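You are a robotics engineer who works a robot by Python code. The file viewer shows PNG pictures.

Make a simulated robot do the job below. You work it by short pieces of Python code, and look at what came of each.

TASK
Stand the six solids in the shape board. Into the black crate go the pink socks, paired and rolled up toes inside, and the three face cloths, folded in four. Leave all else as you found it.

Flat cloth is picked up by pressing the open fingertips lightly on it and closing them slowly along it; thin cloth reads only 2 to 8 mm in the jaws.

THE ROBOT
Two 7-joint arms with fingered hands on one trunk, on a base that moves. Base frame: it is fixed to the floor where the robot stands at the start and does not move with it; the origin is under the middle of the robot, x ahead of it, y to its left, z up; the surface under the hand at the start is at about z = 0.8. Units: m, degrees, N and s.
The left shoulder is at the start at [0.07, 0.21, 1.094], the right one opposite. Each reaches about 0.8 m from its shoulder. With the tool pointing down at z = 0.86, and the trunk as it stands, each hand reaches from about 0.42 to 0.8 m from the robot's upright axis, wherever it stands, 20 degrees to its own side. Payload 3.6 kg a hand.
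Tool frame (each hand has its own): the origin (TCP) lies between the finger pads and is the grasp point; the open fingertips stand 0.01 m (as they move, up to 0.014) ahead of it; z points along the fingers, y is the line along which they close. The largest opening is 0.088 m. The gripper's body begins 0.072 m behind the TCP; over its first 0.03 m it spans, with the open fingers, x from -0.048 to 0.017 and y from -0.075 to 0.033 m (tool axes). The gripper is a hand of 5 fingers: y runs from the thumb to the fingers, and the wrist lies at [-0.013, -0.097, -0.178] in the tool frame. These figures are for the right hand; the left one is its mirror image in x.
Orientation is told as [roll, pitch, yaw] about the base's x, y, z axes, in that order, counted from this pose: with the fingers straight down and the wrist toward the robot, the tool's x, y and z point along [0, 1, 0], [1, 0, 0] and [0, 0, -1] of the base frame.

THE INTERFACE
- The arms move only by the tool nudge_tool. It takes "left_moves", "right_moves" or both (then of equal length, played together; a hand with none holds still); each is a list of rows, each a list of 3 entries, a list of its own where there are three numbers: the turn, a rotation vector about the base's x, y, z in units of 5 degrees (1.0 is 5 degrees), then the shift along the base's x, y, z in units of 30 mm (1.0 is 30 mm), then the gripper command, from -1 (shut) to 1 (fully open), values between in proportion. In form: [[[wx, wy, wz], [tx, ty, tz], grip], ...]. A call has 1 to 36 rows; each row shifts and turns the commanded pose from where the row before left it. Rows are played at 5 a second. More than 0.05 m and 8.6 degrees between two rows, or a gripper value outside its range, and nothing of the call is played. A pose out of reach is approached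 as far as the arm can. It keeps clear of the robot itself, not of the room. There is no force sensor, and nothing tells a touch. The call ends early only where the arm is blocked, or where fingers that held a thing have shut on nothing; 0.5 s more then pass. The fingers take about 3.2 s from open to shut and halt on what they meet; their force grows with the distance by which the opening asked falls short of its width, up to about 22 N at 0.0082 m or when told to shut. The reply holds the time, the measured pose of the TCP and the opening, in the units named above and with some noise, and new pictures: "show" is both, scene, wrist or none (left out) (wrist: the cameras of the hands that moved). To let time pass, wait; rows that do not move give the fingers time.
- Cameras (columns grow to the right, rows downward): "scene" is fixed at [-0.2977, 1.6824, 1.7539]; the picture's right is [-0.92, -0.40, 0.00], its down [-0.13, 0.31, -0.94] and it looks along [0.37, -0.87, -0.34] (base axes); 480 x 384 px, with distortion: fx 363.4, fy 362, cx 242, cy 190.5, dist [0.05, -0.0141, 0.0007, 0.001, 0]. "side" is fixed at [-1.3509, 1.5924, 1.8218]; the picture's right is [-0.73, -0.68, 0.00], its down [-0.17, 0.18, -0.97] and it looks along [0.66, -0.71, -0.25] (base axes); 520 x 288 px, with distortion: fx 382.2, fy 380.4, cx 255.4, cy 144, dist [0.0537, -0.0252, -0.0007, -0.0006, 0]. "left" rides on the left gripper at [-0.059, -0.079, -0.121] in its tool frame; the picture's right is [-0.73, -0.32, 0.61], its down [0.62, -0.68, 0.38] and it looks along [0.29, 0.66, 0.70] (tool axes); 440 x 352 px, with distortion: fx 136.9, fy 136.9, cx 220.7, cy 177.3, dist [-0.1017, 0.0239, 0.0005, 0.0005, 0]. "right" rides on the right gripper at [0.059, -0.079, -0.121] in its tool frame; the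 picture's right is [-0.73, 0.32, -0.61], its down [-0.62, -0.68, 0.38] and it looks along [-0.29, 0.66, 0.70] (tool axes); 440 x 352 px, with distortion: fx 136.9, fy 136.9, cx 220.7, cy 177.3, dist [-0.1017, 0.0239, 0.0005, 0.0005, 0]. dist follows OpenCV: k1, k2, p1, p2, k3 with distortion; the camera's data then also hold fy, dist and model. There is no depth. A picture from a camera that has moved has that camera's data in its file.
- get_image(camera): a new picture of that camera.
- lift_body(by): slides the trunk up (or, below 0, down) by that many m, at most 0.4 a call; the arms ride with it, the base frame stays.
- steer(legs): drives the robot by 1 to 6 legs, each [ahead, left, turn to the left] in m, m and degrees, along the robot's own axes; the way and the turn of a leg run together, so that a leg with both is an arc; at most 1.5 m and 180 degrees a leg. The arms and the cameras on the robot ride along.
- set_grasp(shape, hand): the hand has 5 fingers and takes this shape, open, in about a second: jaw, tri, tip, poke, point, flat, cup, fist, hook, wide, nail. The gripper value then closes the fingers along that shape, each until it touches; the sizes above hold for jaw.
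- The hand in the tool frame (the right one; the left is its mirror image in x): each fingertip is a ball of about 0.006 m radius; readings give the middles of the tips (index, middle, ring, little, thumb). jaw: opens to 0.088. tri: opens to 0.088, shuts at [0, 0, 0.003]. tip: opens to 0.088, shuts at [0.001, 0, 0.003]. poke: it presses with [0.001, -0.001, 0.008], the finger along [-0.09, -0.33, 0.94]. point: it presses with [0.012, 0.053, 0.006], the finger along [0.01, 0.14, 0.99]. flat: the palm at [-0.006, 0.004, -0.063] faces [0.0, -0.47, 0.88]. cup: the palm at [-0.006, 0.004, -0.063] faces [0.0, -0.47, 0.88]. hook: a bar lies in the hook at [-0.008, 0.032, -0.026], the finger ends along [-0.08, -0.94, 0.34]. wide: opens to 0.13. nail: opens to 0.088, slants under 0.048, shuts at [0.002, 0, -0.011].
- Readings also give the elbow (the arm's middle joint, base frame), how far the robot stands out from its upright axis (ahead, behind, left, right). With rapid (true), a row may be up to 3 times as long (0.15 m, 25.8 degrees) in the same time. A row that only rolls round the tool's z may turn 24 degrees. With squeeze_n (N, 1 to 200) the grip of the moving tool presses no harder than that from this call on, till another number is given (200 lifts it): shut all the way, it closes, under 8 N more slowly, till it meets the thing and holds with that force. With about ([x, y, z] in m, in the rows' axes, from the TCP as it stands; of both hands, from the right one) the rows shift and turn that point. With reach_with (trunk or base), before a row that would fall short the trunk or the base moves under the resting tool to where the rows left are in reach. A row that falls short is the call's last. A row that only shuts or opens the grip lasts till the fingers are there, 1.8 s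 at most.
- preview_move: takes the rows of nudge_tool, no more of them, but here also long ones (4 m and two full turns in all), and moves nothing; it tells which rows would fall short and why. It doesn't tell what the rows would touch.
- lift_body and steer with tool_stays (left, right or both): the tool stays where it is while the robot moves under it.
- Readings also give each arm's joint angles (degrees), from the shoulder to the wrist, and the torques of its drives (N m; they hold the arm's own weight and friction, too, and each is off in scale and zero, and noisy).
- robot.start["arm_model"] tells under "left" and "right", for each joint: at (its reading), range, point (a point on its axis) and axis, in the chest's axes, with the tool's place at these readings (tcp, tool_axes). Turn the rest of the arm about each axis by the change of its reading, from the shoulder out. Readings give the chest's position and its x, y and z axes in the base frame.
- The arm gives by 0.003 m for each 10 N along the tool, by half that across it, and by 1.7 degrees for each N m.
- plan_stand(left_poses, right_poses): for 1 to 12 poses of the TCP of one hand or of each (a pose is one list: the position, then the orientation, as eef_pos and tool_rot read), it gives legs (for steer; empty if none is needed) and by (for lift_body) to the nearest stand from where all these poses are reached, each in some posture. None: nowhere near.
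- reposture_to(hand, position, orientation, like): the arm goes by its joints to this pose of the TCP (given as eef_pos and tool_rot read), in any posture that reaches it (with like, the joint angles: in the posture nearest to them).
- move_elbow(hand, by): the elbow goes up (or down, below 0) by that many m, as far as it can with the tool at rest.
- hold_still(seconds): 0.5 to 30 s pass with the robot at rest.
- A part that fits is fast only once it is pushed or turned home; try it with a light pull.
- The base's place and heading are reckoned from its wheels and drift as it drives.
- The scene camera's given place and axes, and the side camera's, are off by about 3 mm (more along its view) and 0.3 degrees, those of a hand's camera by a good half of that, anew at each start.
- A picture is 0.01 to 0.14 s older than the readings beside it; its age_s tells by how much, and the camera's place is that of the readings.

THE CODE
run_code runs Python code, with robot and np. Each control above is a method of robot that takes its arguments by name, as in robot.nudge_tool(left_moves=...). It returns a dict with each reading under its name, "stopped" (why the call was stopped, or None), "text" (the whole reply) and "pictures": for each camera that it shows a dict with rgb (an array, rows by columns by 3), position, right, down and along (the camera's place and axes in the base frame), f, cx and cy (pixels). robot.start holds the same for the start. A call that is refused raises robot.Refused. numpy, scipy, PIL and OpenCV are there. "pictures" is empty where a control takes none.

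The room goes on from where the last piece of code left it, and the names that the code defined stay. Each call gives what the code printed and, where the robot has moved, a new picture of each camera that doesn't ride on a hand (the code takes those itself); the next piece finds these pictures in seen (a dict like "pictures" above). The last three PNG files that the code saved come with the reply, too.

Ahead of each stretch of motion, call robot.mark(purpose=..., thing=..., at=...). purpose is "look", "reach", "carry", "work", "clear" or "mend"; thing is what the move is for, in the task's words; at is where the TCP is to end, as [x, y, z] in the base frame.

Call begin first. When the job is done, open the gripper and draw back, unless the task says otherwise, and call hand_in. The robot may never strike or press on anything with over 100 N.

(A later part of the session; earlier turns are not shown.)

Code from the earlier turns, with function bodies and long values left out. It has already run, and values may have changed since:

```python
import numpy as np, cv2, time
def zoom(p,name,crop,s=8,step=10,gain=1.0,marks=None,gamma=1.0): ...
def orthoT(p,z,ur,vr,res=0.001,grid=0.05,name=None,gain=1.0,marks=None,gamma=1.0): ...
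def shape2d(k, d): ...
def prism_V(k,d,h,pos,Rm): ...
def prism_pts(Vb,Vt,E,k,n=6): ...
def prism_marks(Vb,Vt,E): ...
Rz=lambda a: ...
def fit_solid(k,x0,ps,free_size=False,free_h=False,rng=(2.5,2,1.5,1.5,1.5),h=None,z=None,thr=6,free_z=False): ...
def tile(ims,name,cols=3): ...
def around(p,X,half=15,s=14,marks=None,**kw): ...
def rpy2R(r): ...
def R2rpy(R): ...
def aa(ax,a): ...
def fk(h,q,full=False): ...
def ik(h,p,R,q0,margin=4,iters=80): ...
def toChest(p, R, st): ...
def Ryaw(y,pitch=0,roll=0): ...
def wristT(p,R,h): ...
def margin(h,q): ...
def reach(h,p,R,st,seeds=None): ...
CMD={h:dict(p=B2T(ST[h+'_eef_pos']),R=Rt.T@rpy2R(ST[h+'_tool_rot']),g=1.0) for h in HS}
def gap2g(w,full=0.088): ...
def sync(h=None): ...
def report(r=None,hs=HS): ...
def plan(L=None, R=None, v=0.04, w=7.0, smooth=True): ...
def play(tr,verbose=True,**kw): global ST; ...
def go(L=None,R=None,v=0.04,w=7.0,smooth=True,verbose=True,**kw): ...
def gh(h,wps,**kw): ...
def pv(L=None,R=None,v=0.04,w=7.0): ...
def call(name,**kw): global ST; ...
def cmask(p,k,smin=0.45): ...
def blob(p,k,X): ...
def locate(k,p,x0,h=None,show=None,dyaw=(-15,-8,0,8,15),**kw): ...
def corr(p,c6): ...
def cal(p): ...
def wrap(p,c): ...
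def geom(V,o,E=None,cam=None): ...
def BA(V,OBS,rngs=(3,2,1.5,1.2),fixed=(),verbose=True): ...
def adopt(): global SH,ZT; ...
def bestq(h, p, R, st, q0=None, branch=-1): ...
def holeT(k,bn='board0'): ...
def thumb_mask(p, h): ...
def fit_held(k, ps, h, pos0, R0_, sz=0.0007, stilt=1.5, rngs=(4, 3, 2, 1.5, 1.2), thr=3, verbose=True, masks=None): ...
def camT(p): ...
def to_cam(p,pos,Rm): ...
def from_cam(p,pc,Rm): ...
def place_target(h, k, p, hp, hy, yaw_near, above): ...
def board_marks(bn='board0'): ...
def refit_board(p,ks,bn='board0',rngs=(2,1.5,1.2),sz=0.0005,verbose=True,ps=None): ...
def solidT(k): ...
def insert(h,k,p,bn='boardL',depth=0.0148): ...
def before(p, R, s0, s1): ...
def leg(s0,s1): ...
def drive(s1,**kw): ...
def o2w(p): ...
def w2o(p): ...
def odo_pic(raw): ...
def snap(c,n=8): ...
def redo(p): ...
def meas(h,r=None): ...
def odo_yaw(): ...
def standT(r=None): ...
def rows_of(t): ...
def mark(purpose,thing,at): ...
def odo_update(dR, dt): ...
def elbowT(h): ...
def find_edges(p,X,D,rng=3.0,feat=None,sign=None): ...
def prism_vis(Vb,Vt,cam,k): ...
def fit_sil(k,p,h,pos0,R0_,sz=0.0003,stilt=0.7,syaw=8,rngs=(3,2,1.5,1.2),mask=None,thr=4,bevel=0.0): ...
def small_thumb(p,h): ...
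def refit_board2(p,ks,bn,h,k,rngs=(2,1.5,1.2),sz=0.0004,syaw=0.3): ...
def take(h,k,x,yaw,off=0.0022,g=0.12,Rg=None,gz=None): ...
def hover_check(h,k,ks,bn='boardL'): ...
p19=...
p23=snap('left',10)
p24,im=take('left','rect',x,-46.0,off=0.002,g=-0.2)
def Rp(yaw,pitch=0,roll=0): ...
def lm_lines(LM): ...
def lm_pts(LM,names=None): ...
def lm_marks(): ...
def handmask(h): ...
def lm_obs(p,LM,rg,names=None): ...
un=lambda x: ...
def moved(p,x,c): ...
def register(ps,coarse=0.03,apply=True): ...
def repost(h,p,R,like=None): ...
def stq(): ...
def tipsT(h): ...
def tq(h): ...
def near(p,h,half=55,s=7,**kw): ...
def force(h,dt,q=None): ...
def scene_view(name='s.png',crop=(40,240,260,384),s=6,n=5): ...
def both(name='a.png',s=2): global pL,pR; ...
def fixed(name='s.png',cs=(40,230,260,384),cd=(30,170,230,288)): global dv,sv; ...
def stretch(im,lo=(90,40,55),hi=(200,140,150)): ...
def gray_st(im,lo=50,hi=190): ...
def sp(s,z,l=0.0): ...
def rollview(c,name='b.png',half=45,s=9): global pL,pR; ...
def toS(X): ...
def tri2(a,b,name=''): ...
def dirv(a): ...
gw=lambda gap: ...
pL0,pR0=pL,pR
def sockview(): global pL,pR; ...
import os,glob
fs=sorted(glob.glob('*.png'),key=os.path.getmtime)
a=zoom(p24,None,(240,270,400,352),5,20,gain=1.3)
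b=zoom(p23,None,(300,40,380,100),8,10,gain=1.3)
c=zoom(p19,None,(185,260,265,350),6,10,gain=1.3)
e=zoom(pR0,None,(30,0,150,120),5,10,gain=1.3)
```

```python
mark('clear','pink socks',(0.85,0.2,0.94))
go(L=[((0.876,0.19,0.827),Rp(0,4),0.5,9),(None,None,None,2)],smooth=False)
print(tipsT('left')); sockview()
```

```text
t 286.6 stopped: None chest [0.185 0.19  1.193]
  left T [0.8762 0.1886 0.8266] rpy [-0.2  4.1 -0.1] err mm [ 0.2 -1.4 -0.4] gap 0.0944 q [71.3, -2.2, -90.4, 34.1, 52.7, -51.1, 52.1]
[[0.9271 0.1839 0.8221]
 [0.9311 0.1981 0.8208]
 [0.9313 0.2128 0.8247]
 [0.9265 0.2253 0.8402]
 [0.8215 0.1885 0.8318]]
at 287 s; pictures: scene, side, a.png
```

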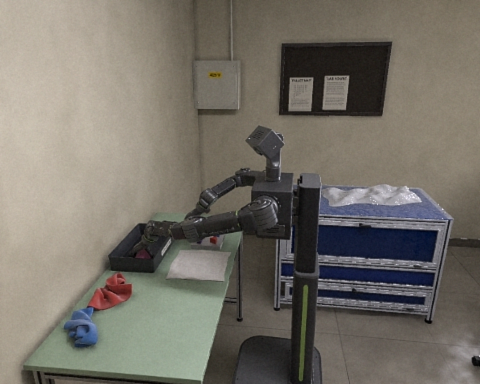

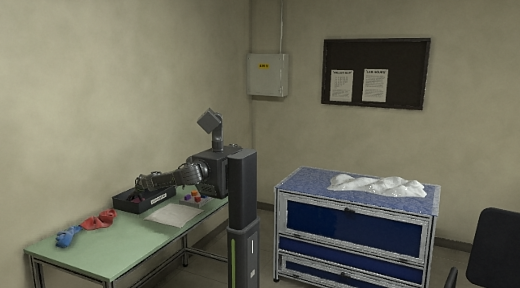

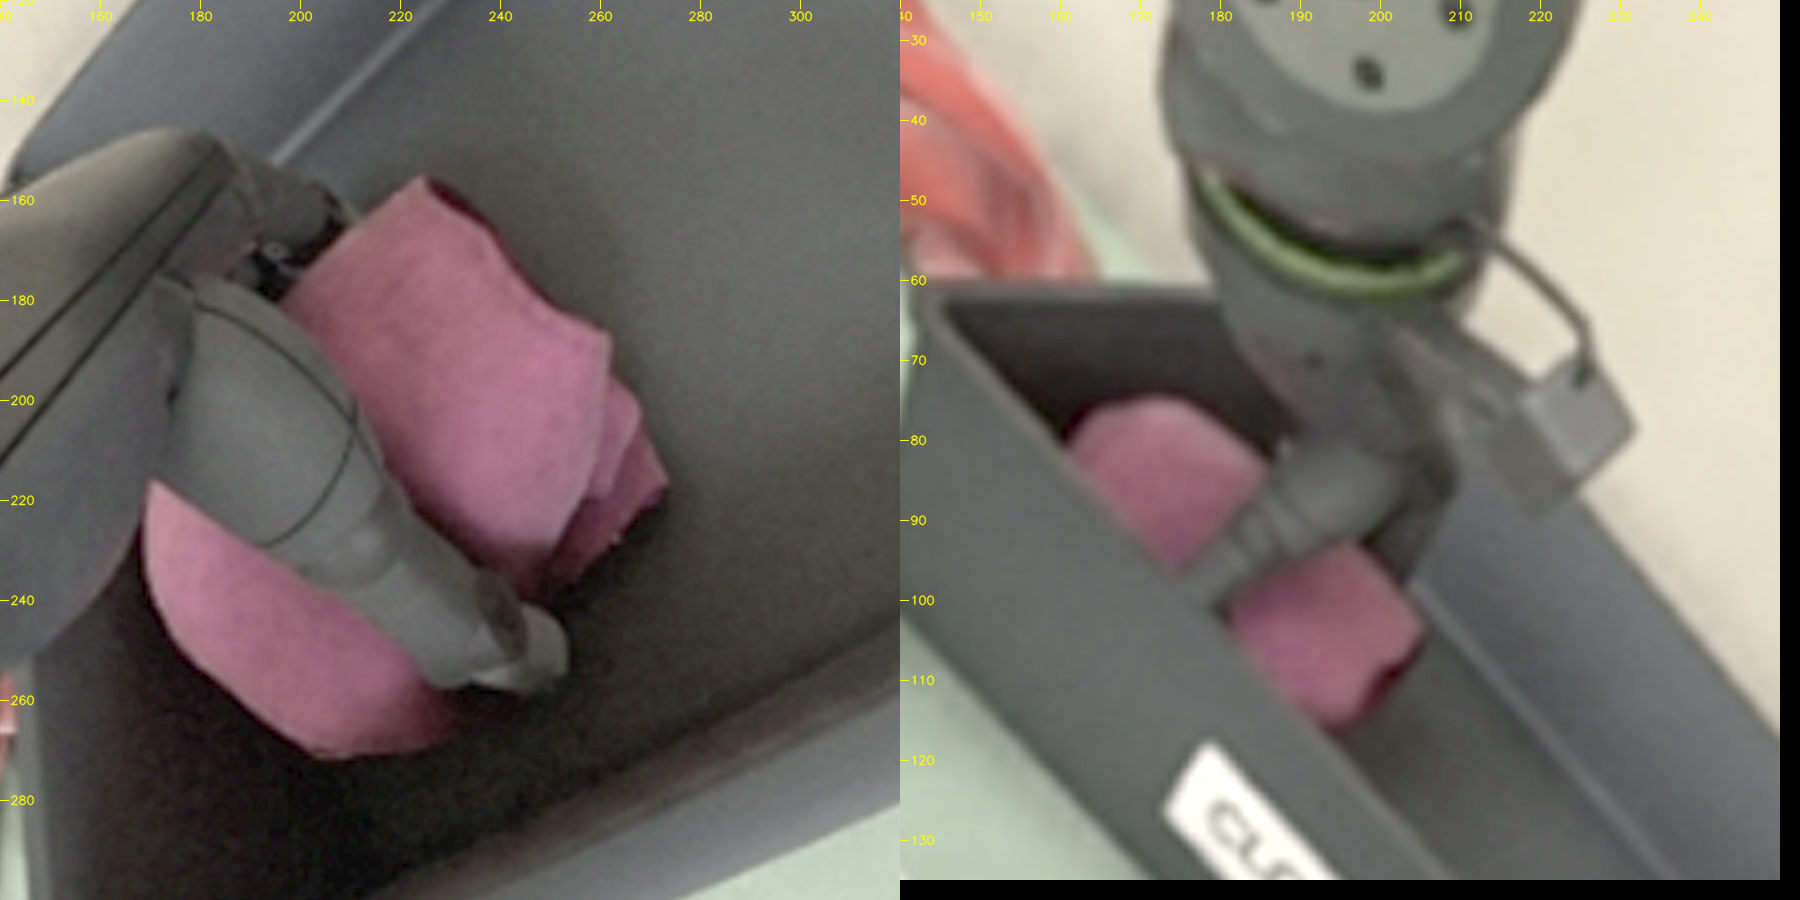

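```python
go(L=[((0.877,0.19,0.87),None,None,0.015),((0.865,0.195,0.915),Rp(0,2),None,0.025)],verbose=False)
pSock=snap('left',8)
go(L=[((0.76,0.26,0.92),Rp(-5,0),None,0.035)],verbose=False)
call('set_grasp',shape='jaw',hand='left'); sync(); CMD['left']['g']=1.0
report()
pL=snap('left',8); pR=snap('right',8)
tile([zoom(pSock,None,(130,110,310,300),4,20,gain=1.5,gamma=0.7),zoom(pL,None,(0,0,440,352),2,40,gamma=0.8)],'a.png',2); fixed('s.png',(100,210,240,290),(105,165,220,232))
```

```text
t 291.9 stopped: None chest [0.185 0.191 1.192]
  left T [0.7604 0.259  0.9201] rpy [-0.  -0.2 -5.1] err mm [0. 0. 0.] gap 0.0808 q [80.5, 33.1, -94.7, 101.4, 43.8, -69.1, 75.4]
  right T [0.6683 0.0142 0.9202] rpy [0.3 0.2 9. ] err mm [0. 0. 0.] gap 0.0384 q [70.6, 58.4, -86.4, 124.5, 41.5, -65.9, 64.2]
at 299 s; pictures: scene, side, a.png, s.png
```

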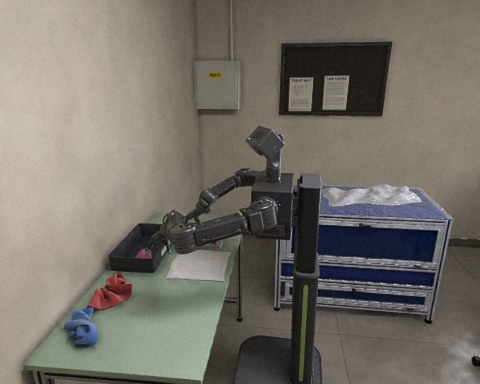

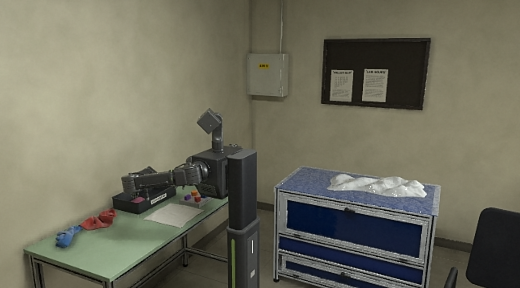

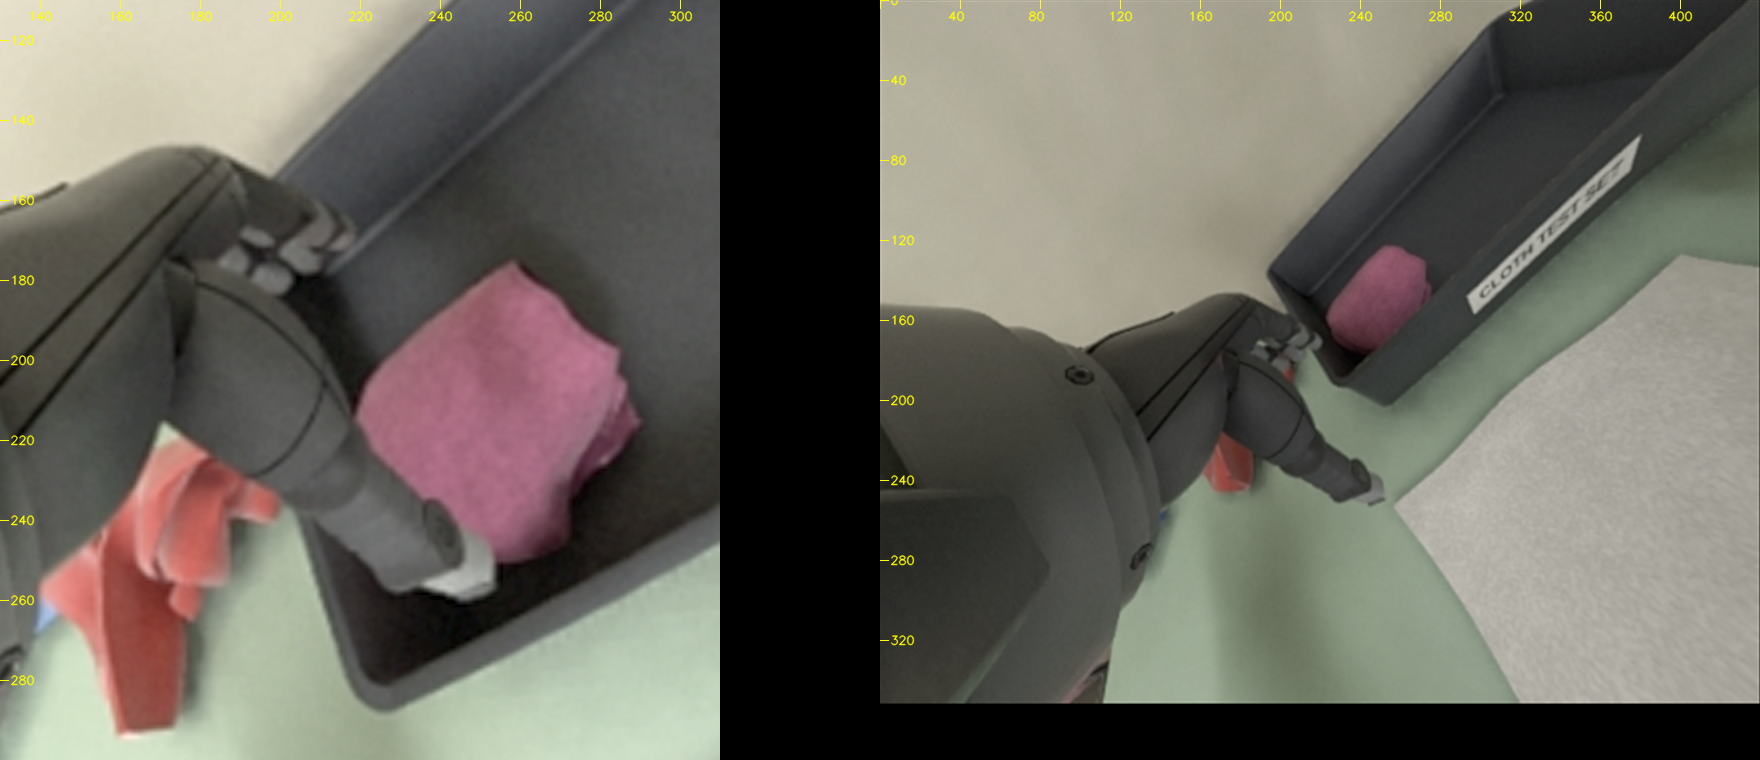

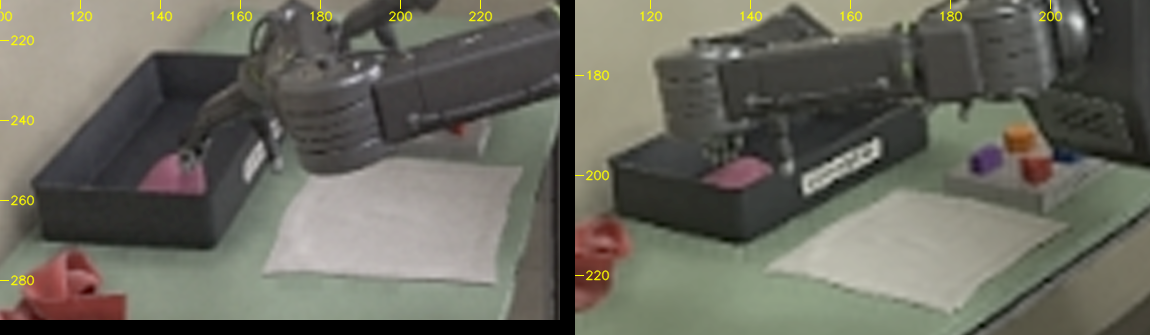

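```python
a=orthoT(pSock,0.83,(0.65,1.0),(-0.02,0.34),0.0006,0.05,gain=1.3,gamma=0.7); b=orthoT(pL,0.803,(0.55,0.9),(-0.02,0.34),0.0006,0.05,gamma=0.7); c=orthoT(pR,0.803,(0.55,0.9),(-0.02,0.34),0.0006,0.05,gamma=0.7)
tile([a,b,c],'a.png',3)
gj=lambda gap: gap/0.088*2-1
sv=snap('scene',8); dv=snap('side',8)
tile([orthoT(p,0.803,(0.40,0.85),(-0.05,0.36),0.0007,0.05,gamma=0.8) for p in (sv,dv)],'b.png',2)
```

```text
at 305 s; pictures: a.png, b.png
```

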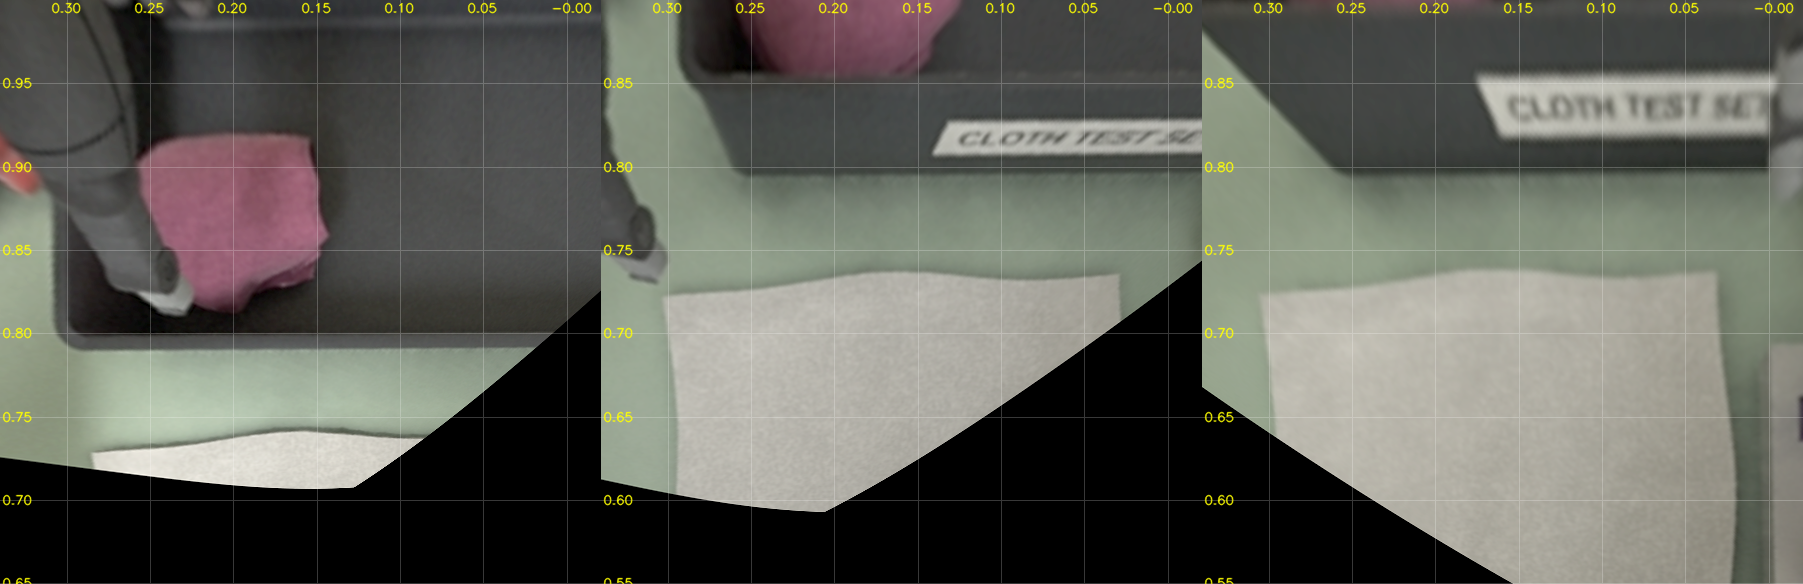

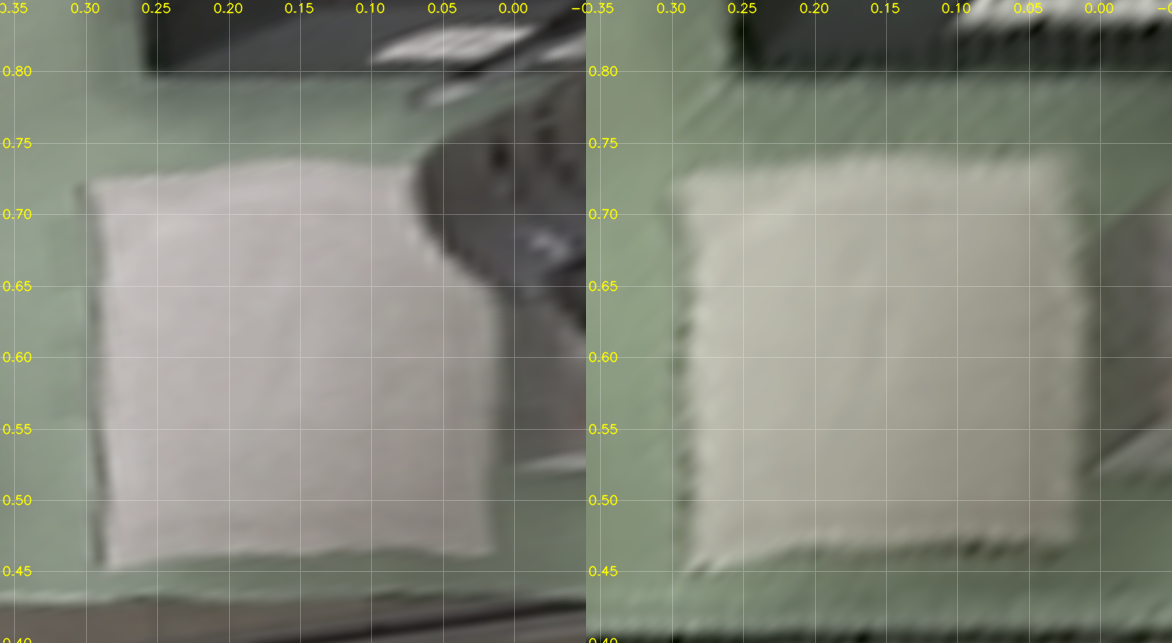

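```python
g0=gj(0.034)
PLw=np.array([0.697,0.279,0.817]); PRw=np.array([0.705,0.054,0.817])
L=[(PLw+[0.008,0,0.055],Rp(0),g0,0.02),(PLw,None,None,0.014)]; R=[(PRw+[-0.003,0,0.055],Rp(0),g0,0.02),(PRw,None,None,0.014)]
r=pv(L=L,R=R)
if 'every row is in reach' in r['text']:
    mark('reach','white face cloth',PRw)
    go(L=L,R=R)
    print(tipsT('left'),tipsT('right'))
    pL=snap('left',5); pR=snap('right',5)
    tile([zoom(p,None,(150,120,310,280),5,20,gamma=0.8) for p in (pL,pR)],'a.png',2)
```

```text
8 rows: every row is in reach
left fingertips at the last pose, as now bent (base frame): [[0.637, 0.45, 0.815], [0.634, 0.464, 0.814], [0.631, 0.478, 0.817], [0.624, 0.489, 0.833], [0.54, 0.428, 0.816]]
right fingertips at the last pose, as now bent (base frame): [[0.678, 0.239, 0.814], [0.682, 0.226, 0.813], [0.686, 0.211, 0.816], [0.691, 0.2, 0.827], [0.629, 0.221, 0.814]]
t 309.6 stopped: None chest [0.185 0.191 1.192]
  left T [0.6972 0.2789 0.8168] rpy [-0.1  0.2  0. ] err mm [ 0.2 -0.1 -0.2] gap 0.0352 q [69.1, 35.7, -101.8, 107.3, 26.7, -69.9, 91.7]
  right T [0.7045 0.0544 0.8176] rpy [-0.1  0.  -0.2] err mm [-0.5  0.4  0.6] gap 0.0332 q [61.0, 42.3, -90.4, 106.5, 26.0, -65.5, 78.0]
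[[0.7204 0.2741 0.8136]
 [0.7206 0.2878 0.8126]
 [0.7214 0.3019 0.8165]
 [0.7225 0.3143 0.8264]
 [0.6718 0.2788 0.8149]] [[0.7269 0.0589 0.8143]
 [0.7264 0.0454 0.8133]
 [0.7288 0.0307 0.8159]
 [0.7288 0.0173 0.8277]
 [0.6807 0.0544 0.8146]]
at 310 s; pictures: scene, side, a.png
```

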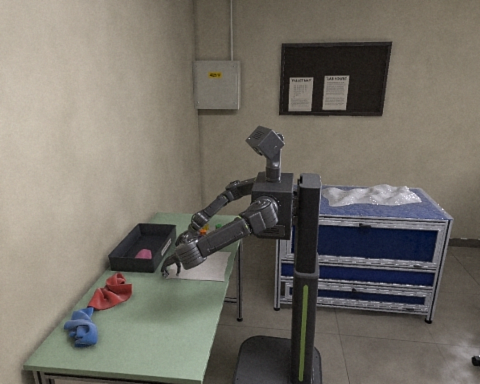

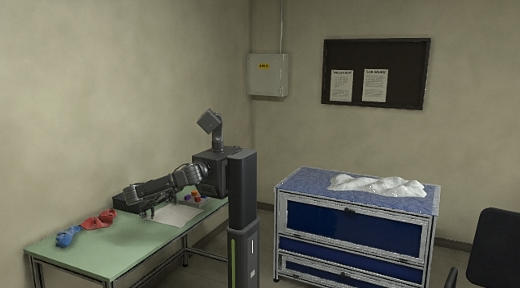

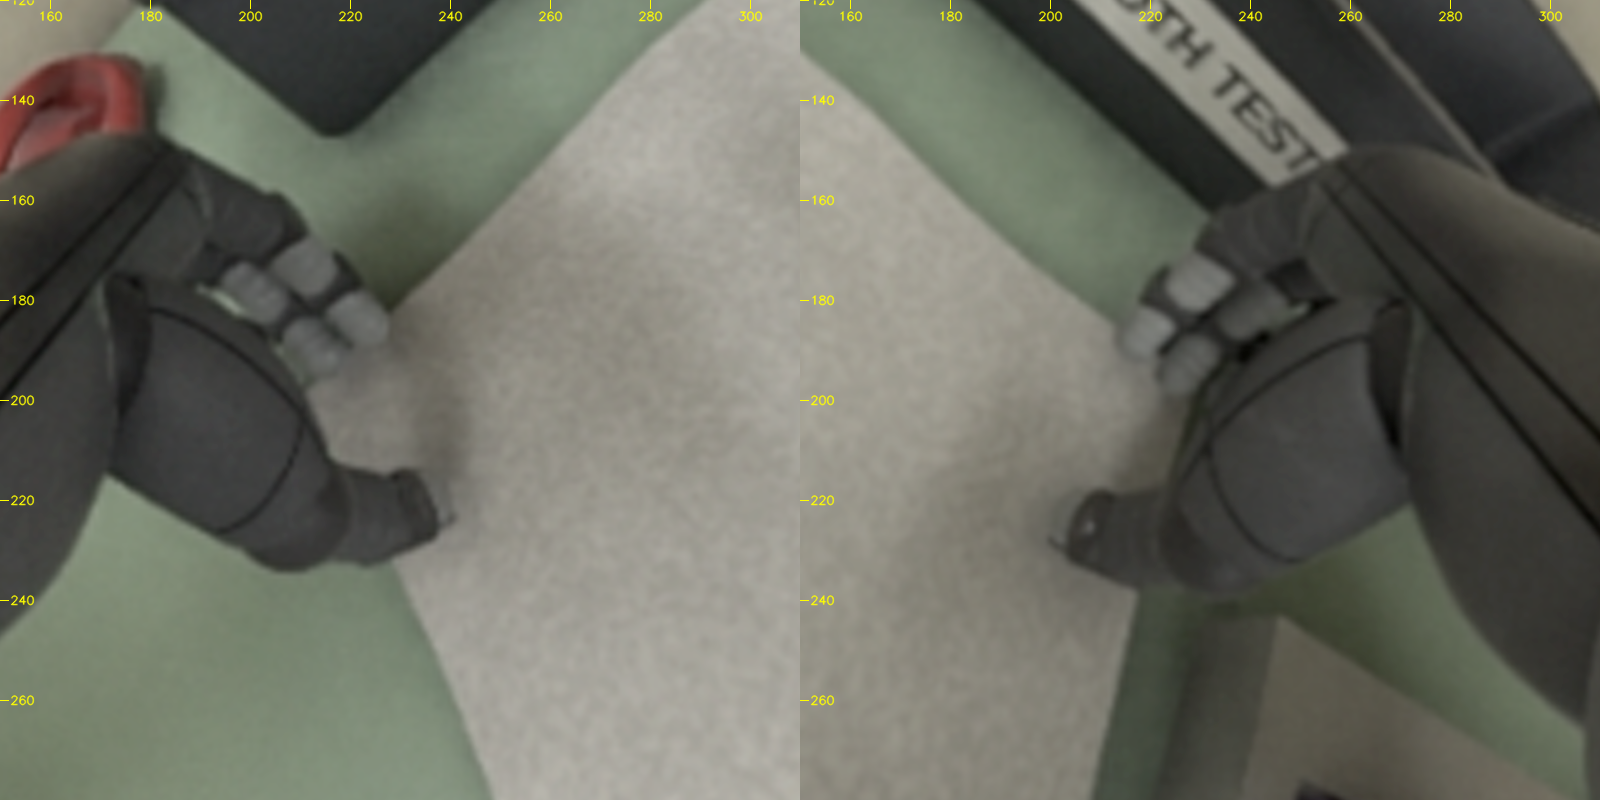

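```python
qL,qR=tq('left'),tq('right')
go(L=[((0.696,0.279,0.8105),None,None,2)],R=[((0.705,0.054,0.8100),None,None,2)],smooth=False)
print(force('left',tq('left')-qL),force('right',tq('right')-qR))
print(tipsT('left'),tipsT('right'))
print([ (j['range']) for j in robot.start['arm_model']['left']['joints']] if 'joints' in robot.start['arm_model']['left'] else robot.start['arm_model']['left'].keys())
```

```text
t 310.4 stopped: None chest [0.184 0.191 1.193]
  left T [0.6958 0.2794 0.8125] rpy [-0.2  0.   0. ] err mm [-0.2  0.4  2. ] gap 0.0352 q [68.4, 35.6, -101.9, 106.9, 25.9, -69.4, 92.0]
  right T [0.7043 0.0543 0.8128] rpy [-0.1 -0.2 -0.1] err mm [-0.7  0.3  2.8] gap 0.0336 q [60.3, 42.0, -90.5, 105.8, 25.2, -64.8, 78.1]
[-0.2  0.3  5.7] [-0.7 -0.4  6.3]
[[0.7191 0.2747 0.8094]
 [0.7192 0.2883 0.8084]
 [0.72   0.3025 0.8122]
 [0.721  0.3149 0.8222]
 [0.6725 0.2796 0.8116]] [[0.7266 0.0588 0.8096]
 [0.7267 0.0463 0.8098]
 [0.7286 0.0306 0.8112]
 [0.7286 0.0172 0.8229]
 [0.6805 0.0542 0.8097]]
dict_keys(['at', 'range', 'point', 'axis', 'slides', 'tcp', 'tool_axes'])
at 310 s; pictures: scene, side
```

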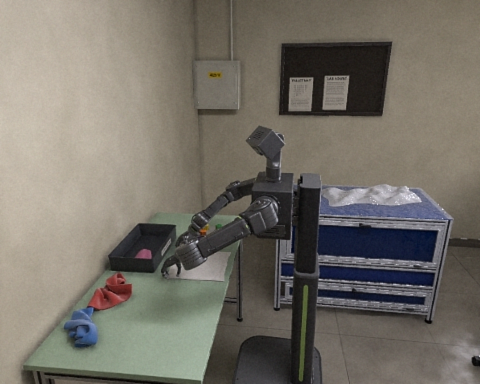

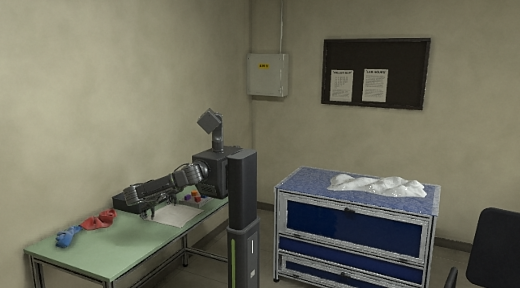

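```python
go(L=[((0.694,0.279,0.8110),Rp(0,-2),gj(0.030),1),((0.683,0.279,0.8112),None,-1,8),(None,None,None,2)],R=[((0.703,0.054,0.8108),None,gj(0.030),1),((0.692,0.054,0.8112),None,-1,8),(None,None,None,2)],smooth=False,squeeze_n=200)
print(force('left',tq('left')-qL),force('right',tq('right')-qR))
print(tipsT('left'),tipsT('right'))
def pinchview(name='a.png',crop=(150,120,310,280),s=5):
    global pL,pR
    pL=snap('left',5); pR=snap('right',5)
    tile([zoom(p,None,crop,s,20,gamma=0.8) for p in (pL,pR)],name,2)
pinchview(); print(robot.start['arm_model']['left']['range'])
```

```text
t 313.2 stopped: None chest [0.184 0.191 1.192]
  left T [0.6834 0.2791 0.8122] rpy [ 0.1 -1.8  0. ] err mm [0.4 0.1 1. ] gap 0.0096 q [67.2, 36.3, -102.3, 110.1, 21.9, -71.9, 94.4]
  right T [0.692  0.0536 0.8125] rpy [-0.1 -0.2 -0.2] err mm [-0.  -0.4  1.3] gap 0.0072 q [59.5, 43.2, -90.5, 108.5, 23.9, -66.2, 79.3]
[ 1.1 -0.3  3.9] [0.7 0.1 3.6]
[[0.6966 0.2751 0.8094]
 [0.6962 0.2878 0.8096]
 [0.6891 0.3016 0.8111]
 [0.6903 0.315  0.8221]
 [0.6833 0.278  0.8151]] [[0.704  0.0575 0.8085]
 [0.7015 0.0444 0.8101]
 [0.6966 0.0297 0.8136]
 [0.6975 0.0172 0.8225]
 [0.6896 0.0556 0.8134]]
[[-66.0, 170.0], [-23.0, 147.0], [-147.0, 147.0], [2.0, 144.0], [-164.0, 164.0], [-81.0, 81.0], [-172.0, 172.0]]
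at 313 s; pictures: scene, side, a.png
```

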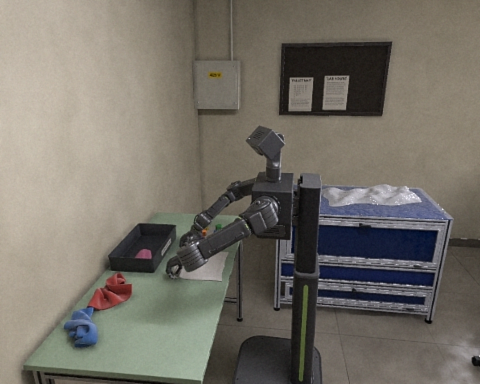

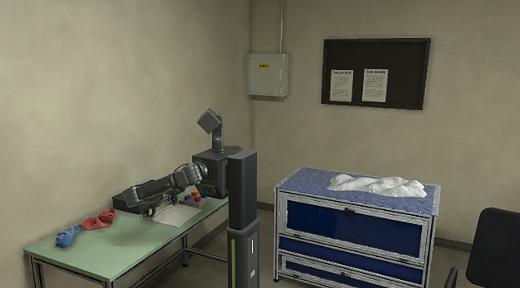

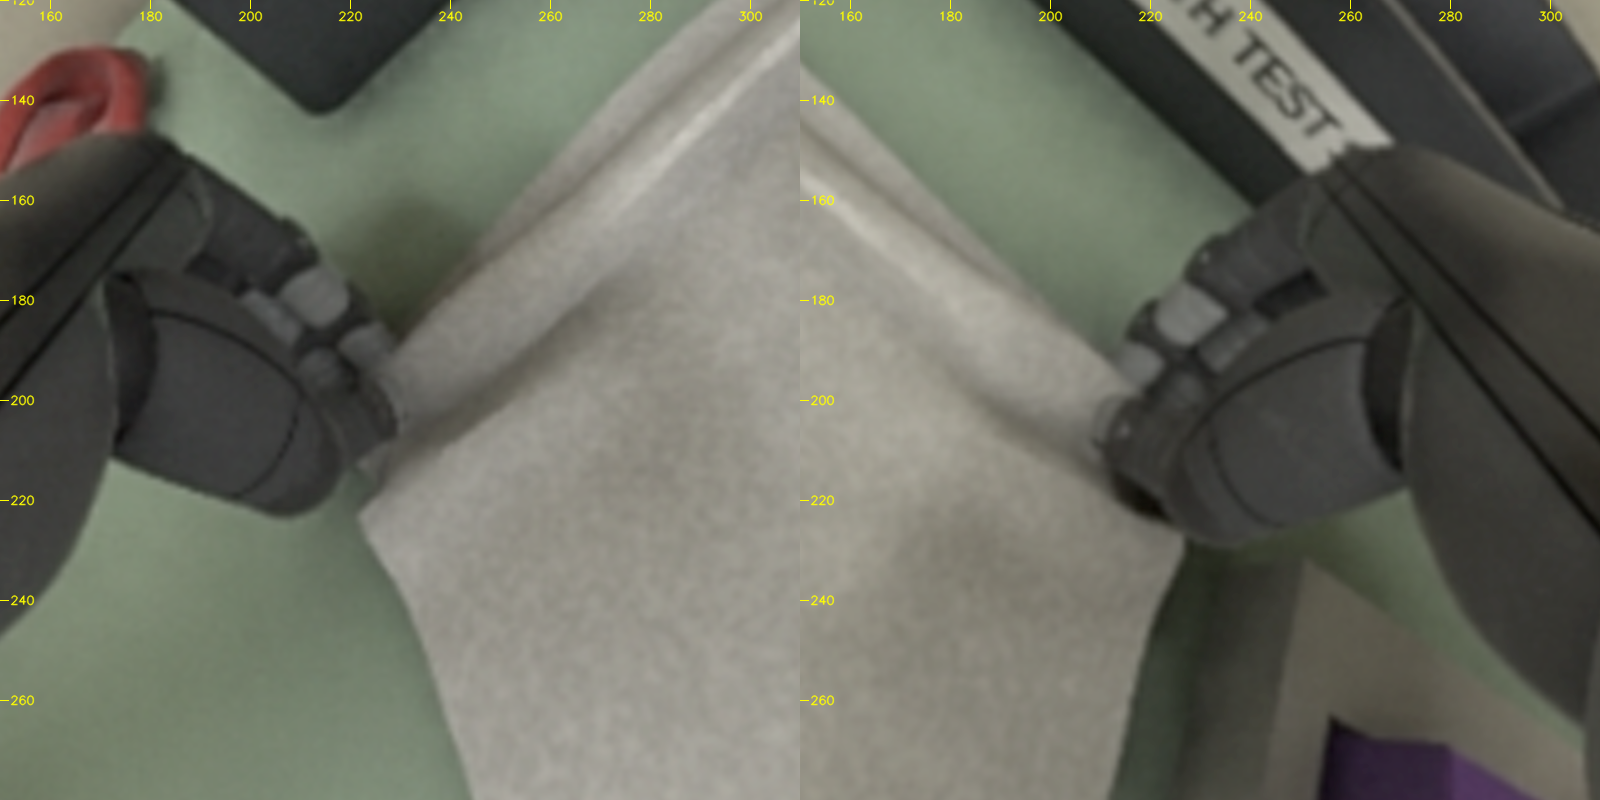

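```python
def two(u,z,pitch,vl,vr,sp,yaw=0,g=None,du=0): return ((u+du,vl,z),Rp(-yaw,pitch),g,sp),((u-du,vr,z),Rp(yaw,pitch),g,sp)
def LR(seq): return dict(L=[s[0] for s in seq],R=[s[1] for s in seq])
vl,vr=0.2795,0.054
up=[two(0.692,0.83,-1,vl,vr,0.008,du=-0.003),two(0.705,0.87,0,vl,vr,0.014),two(0.705,0.91,-3,vl,vr,0.016)]
dn=[two(0.675,0.895,-12,vl,vr,0.016),two(0.64,0.86,-22,vl,vr,0.016),two(0.62,0.83,-28,vl,vr,0.012)]
r=pv(**LR(up+dn))
r=pv(**LR(up))
if 'every row is in reach' in r['text']:
    mark('work','white face cloth',(0.62,0.054,0.83))
    go(**LR(up)); both('a.png'); fixed('s.png',(130,210,250,290),(125,165,220,232))
```

```text
21 rows: left hand would fall short: row 17, 18, 19, 21 (row 17: joint 3, 6 at its end (1 is at the shoulder); short by 0.014 m and 3.0 degrees; another posture of the arm reaches the last pose; with reach_with the robot looks for a place from which the rows are in reach)
left fingertips at the last pose, as now bent (base frame): [[0.528, 0.422, 0.833], [0.523, 0.434, 0.833], [0.514, 0.446, 0.832], [0.506, 0.458, 0.842], [0.514, 0.421, 0.832]]
right fingertips at the last pose, as now bent (base frame): [[0.584, 0.212, 0.832], [0.585, 0.199, 0.832], [0.583, 0.183, 0.832], [0.583, 0.171, 0.842], [0.57, 0.207, 0.83]]
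10 rows: every row is in reach
left fingertips at the last pose, as now bent (base frame): [[0.61, 0.444, 0.908], [0.605, 0.456, 0.907], [0.596, 0.468, 0.909], [0.593, 0.481, 0.92], [0.596, 0.444, 0.912]]
right fingertips at the last pose, as now bent (base frame): [[0.666, 0.235, 0.907], [0.667, 0.222, 0.908], [0.666, 0.206, 0.91], [0.669, 0.194, 0.921], [0.652, 0.229, 0.911]]
t 316.3 stopped: None chest [0.185 0.191 1.192]
  left T [0.7053 0.2791 0.91  ] rpy [ 0.1 -2.6  0. ] err mm [ 0.3 -0.4 -0. ] gap 0.004 q [86.6, 37.3, -106.8, 116.2, 37.5, -73.5, 94.5]
  right T [0.7047 0.0542 0.9101] rpy [ 0.  -2.7 -0.2] err mm [-0.3  0.2  0.1] gap 0.0072 q [69.1, 46.2, -86.0, 117.1, 33.5, -74.3, 76.0]
at 316 s; pictures: scene, side, a.png, s.png
```

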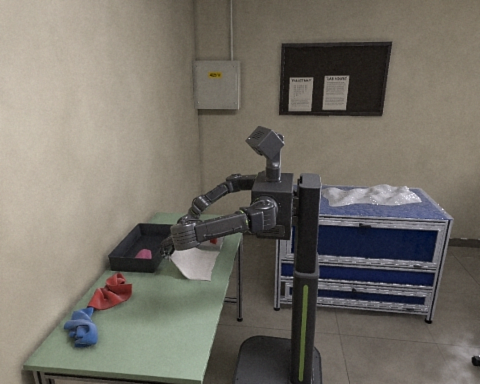

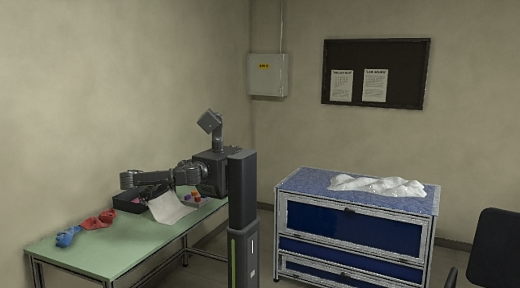

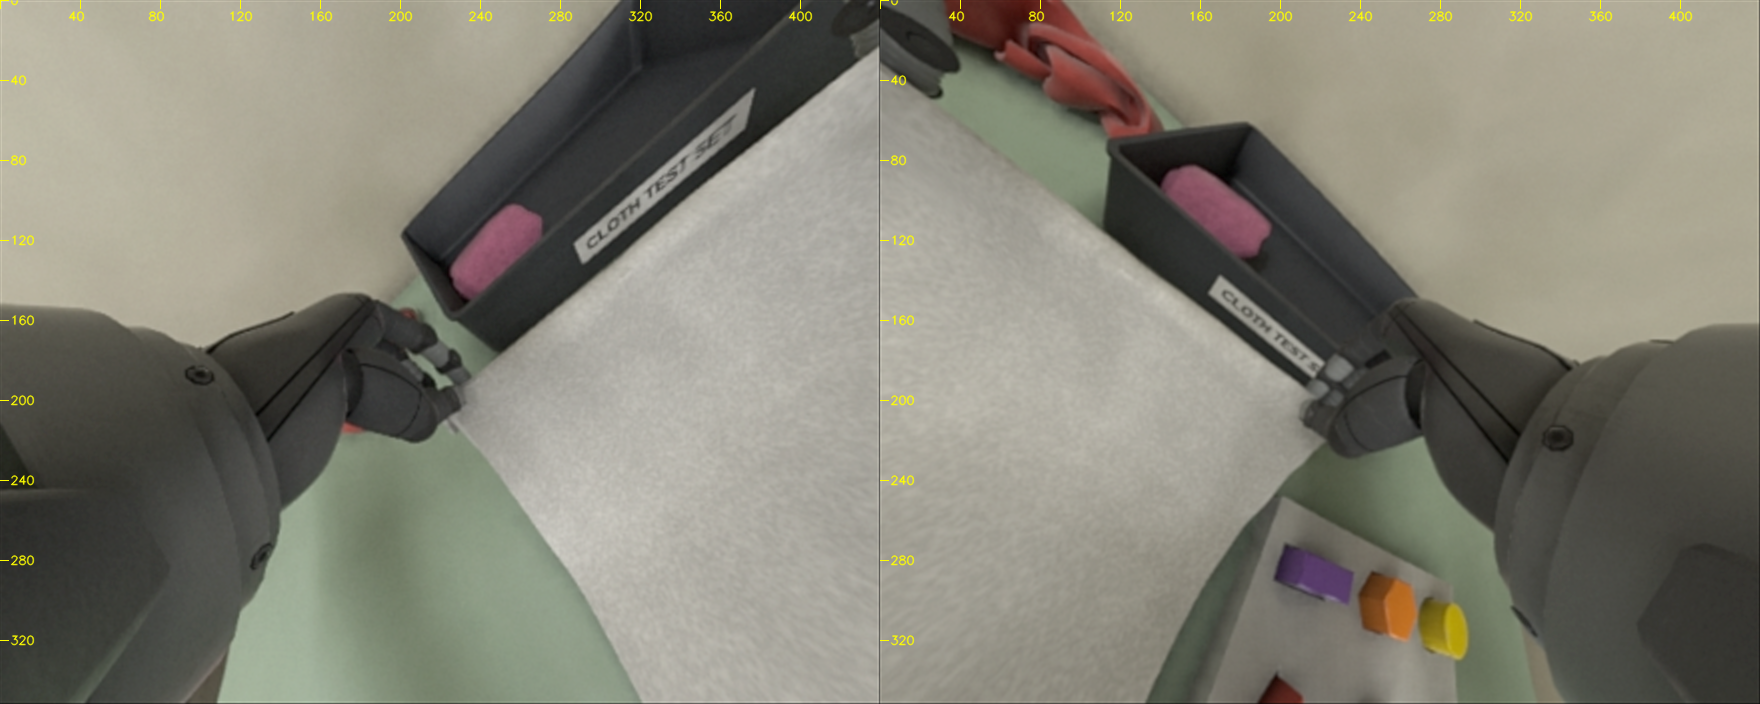

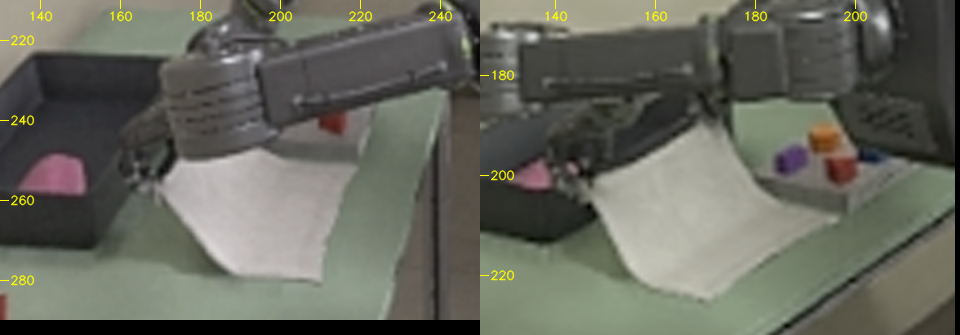

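```python
tile([orthoT(p,0.803,(0.40,0.85),(-0.05,0.36),0.0007,0.05,gamma=0.8) for p in (sv,dv)],'b.png',2)
def pvq(L=None,R=None,v=0.04,w=7.0):
    tr=plan(L,R,v,w,False); n=len(next(iter(tr.values())))-1
    if n>36:
        idx=np.unique(np.round(np.linspace(0,n,37)).astype(int)); tr={h:[tr[h][i] for i in idx] for h in tr}
    r=robot.preview_move(**{h+'_moves':rows_of(tr[h]) for h in tr}); t=r['text'].split('\n')[0]
    ok='every row is in reach' in r['text']; print(n,'rows:',t[:260]); return ok
for yaw in (0,10,20):
  for pt in (-28,-18):
    dn=[two(0.75,0.925,-3,vl,vr,0.016,yaw/2),two(0.69,0.90,pt*0.4,vl,vr,0.016,yaw),two(0.63,0.86,pt*0.8,vl,vr,0.016,yaw),two(0.60,0.83,pt,vl,vr,0.012,yaw)]
    print(yaw,pt,end=' '); pvq(**LR(dn))
```

```text
0 -28 17 rows: left hand would fall short: row 12, 13, 14, 15, 16, 17 (row 12: joint 3, 6 at its end (1 is at the shoulder); short by 0.008 m and 1.0 degrees; another posture of the arm reaches the last pose; with reach_with the robot looks for a place from which the rows ar
0 -18 17 rows: left hand would fall short: row 15, 16, 17 (row 15: joint 3, 6 at its end (1 is at the shoulder); short by 0.013 m and 2.0 degrees; another posture of the arm reaches the last pose; with reach_with the robot looks for a place from which the rows are in reach)
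10 -28 17 rows: every row is in reach
10 -18 17 rows: every row is in reach
20 -28 17 rows: every row is in reach
20 -18 17 rows: every row is in reach
at 316 s; pictures: scene, side, b.png
```

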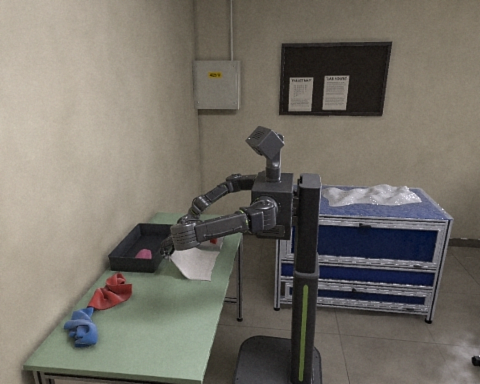

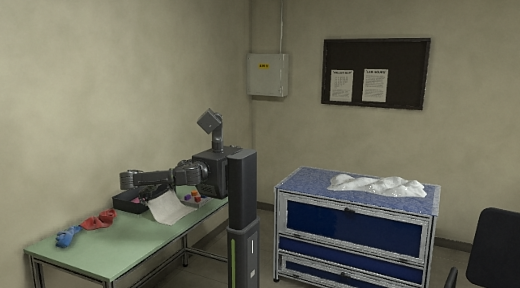

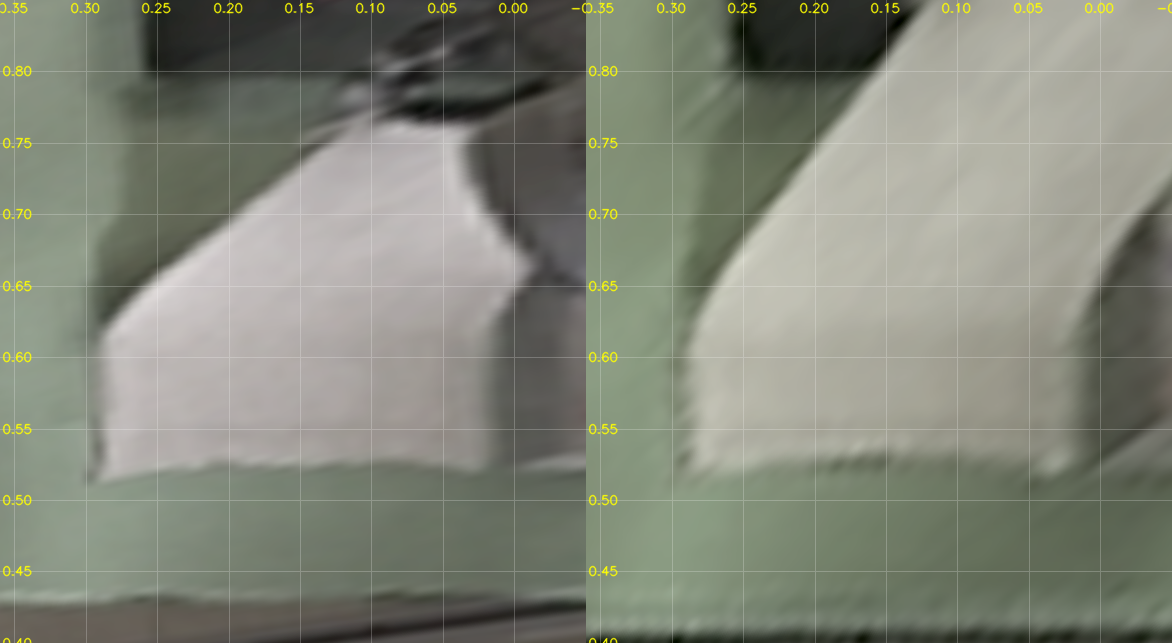

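```python
for yaw in (15,25):
  for pt in (-25,-15):
    dn=[two(0.655,0.905,pt*0.3,vl,vr,0.016,yaw*0.6),two(0.59,0.875,pt*0.7,vl,vr,0.016,yaw),two(0.545,0.828,pt,vl,vr,0.012,yaw)]
    print(yaw,pt,end=' '); pvq(**LR(dn))
st=(*standT(),1.192)
for du in (0,0.05):
  keys=[('left',(0.55+du,0.265,0.812),Rp(-45,0)),('left',(0.55+du,0.28,0.92),Rp(-45,0)),('left',(0.55+du,0.13,0.83),Rp(-60,10)),('right',(0.635+du,0.27,0.812),Rp(90,0)),('right',(0.635+du,0.28,0.92),Rp(90,0)),('right',(0.635+du,0.13,0.83),Rp(90,-15))]
  print([int(bestq(h,np.array(p),R,st)[0]) for h,p,R in keys])
```

```text
15 -25 15 rows: every row is in reach
15 -15 15 rows: every row is in reach
25 -25 15 rows: every row is in reach
25 -15 15 rows: every row is in reach
[15, -99, 26, 25, 25, 40]
[21, 8, 25, 25, 25, 29]
at 316 s; pictures: scene, side
```

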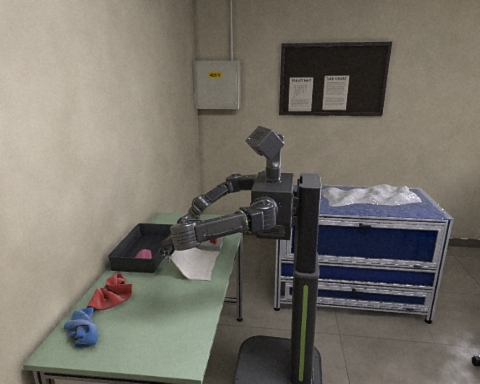

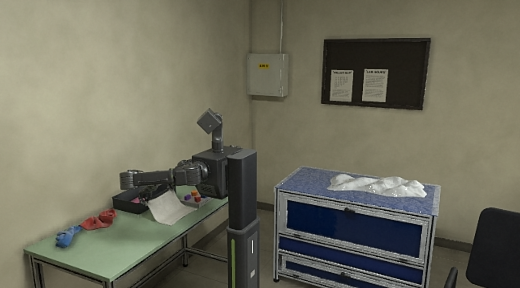

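```python
def tw(u,z,pitch,sp,yl,yr,g=None,du=0,dv=0): return ((u+du,vl+dv,z),Rp(yl,pitch),g,sp),((u-du,vr+dv,z),Rp(yr,pitch),g,sp)
seq=[tw(0.758,0.918,-3,0.018,-3,0),tw(0.70,0.918,-6,0.02,-10,3),tw(0.645,0.89,-12,0.02,-15,5),tw(0.612,0.85,-18,0.015,-15,5)]
if pvq(**LR(seq)):
    go(**LR(seq)); both('a.png'); fixed('s.png',(130,210,250,290),(125,165,220,232))
    tile([orthoT(p,0.803,(0.48,0.80),(-0.02,0.34),0.0006,0.05,gamma=0.8) for p in (pL,pR,sv)],'b.png',3)
```

```text
14 rows: every row is in reach
t 320.1 stopped: None chest [0.184 0.191 1.193]
  left T [0.6124 0.2795 0.85  ] rpy [ -0.2 -17.9 -14.8] err mm [ 0.4  0.  -0. ] gap 0.0036 q [69.3, 45.2, -116.2, 131.7, -7.6, -74.6, 101.7]
  right T [0.6116 0.0541 0.8502] rpy [  0.2 -18.    4.8] err mm [-0.4  0.1  0.2] gap 0.0072 q [50.1, 54.3, -94.8, 132.5, -9.4, -73.2, 91.0]
at 320 s; pictures: scene, side, a.png, s.png, b.png
```

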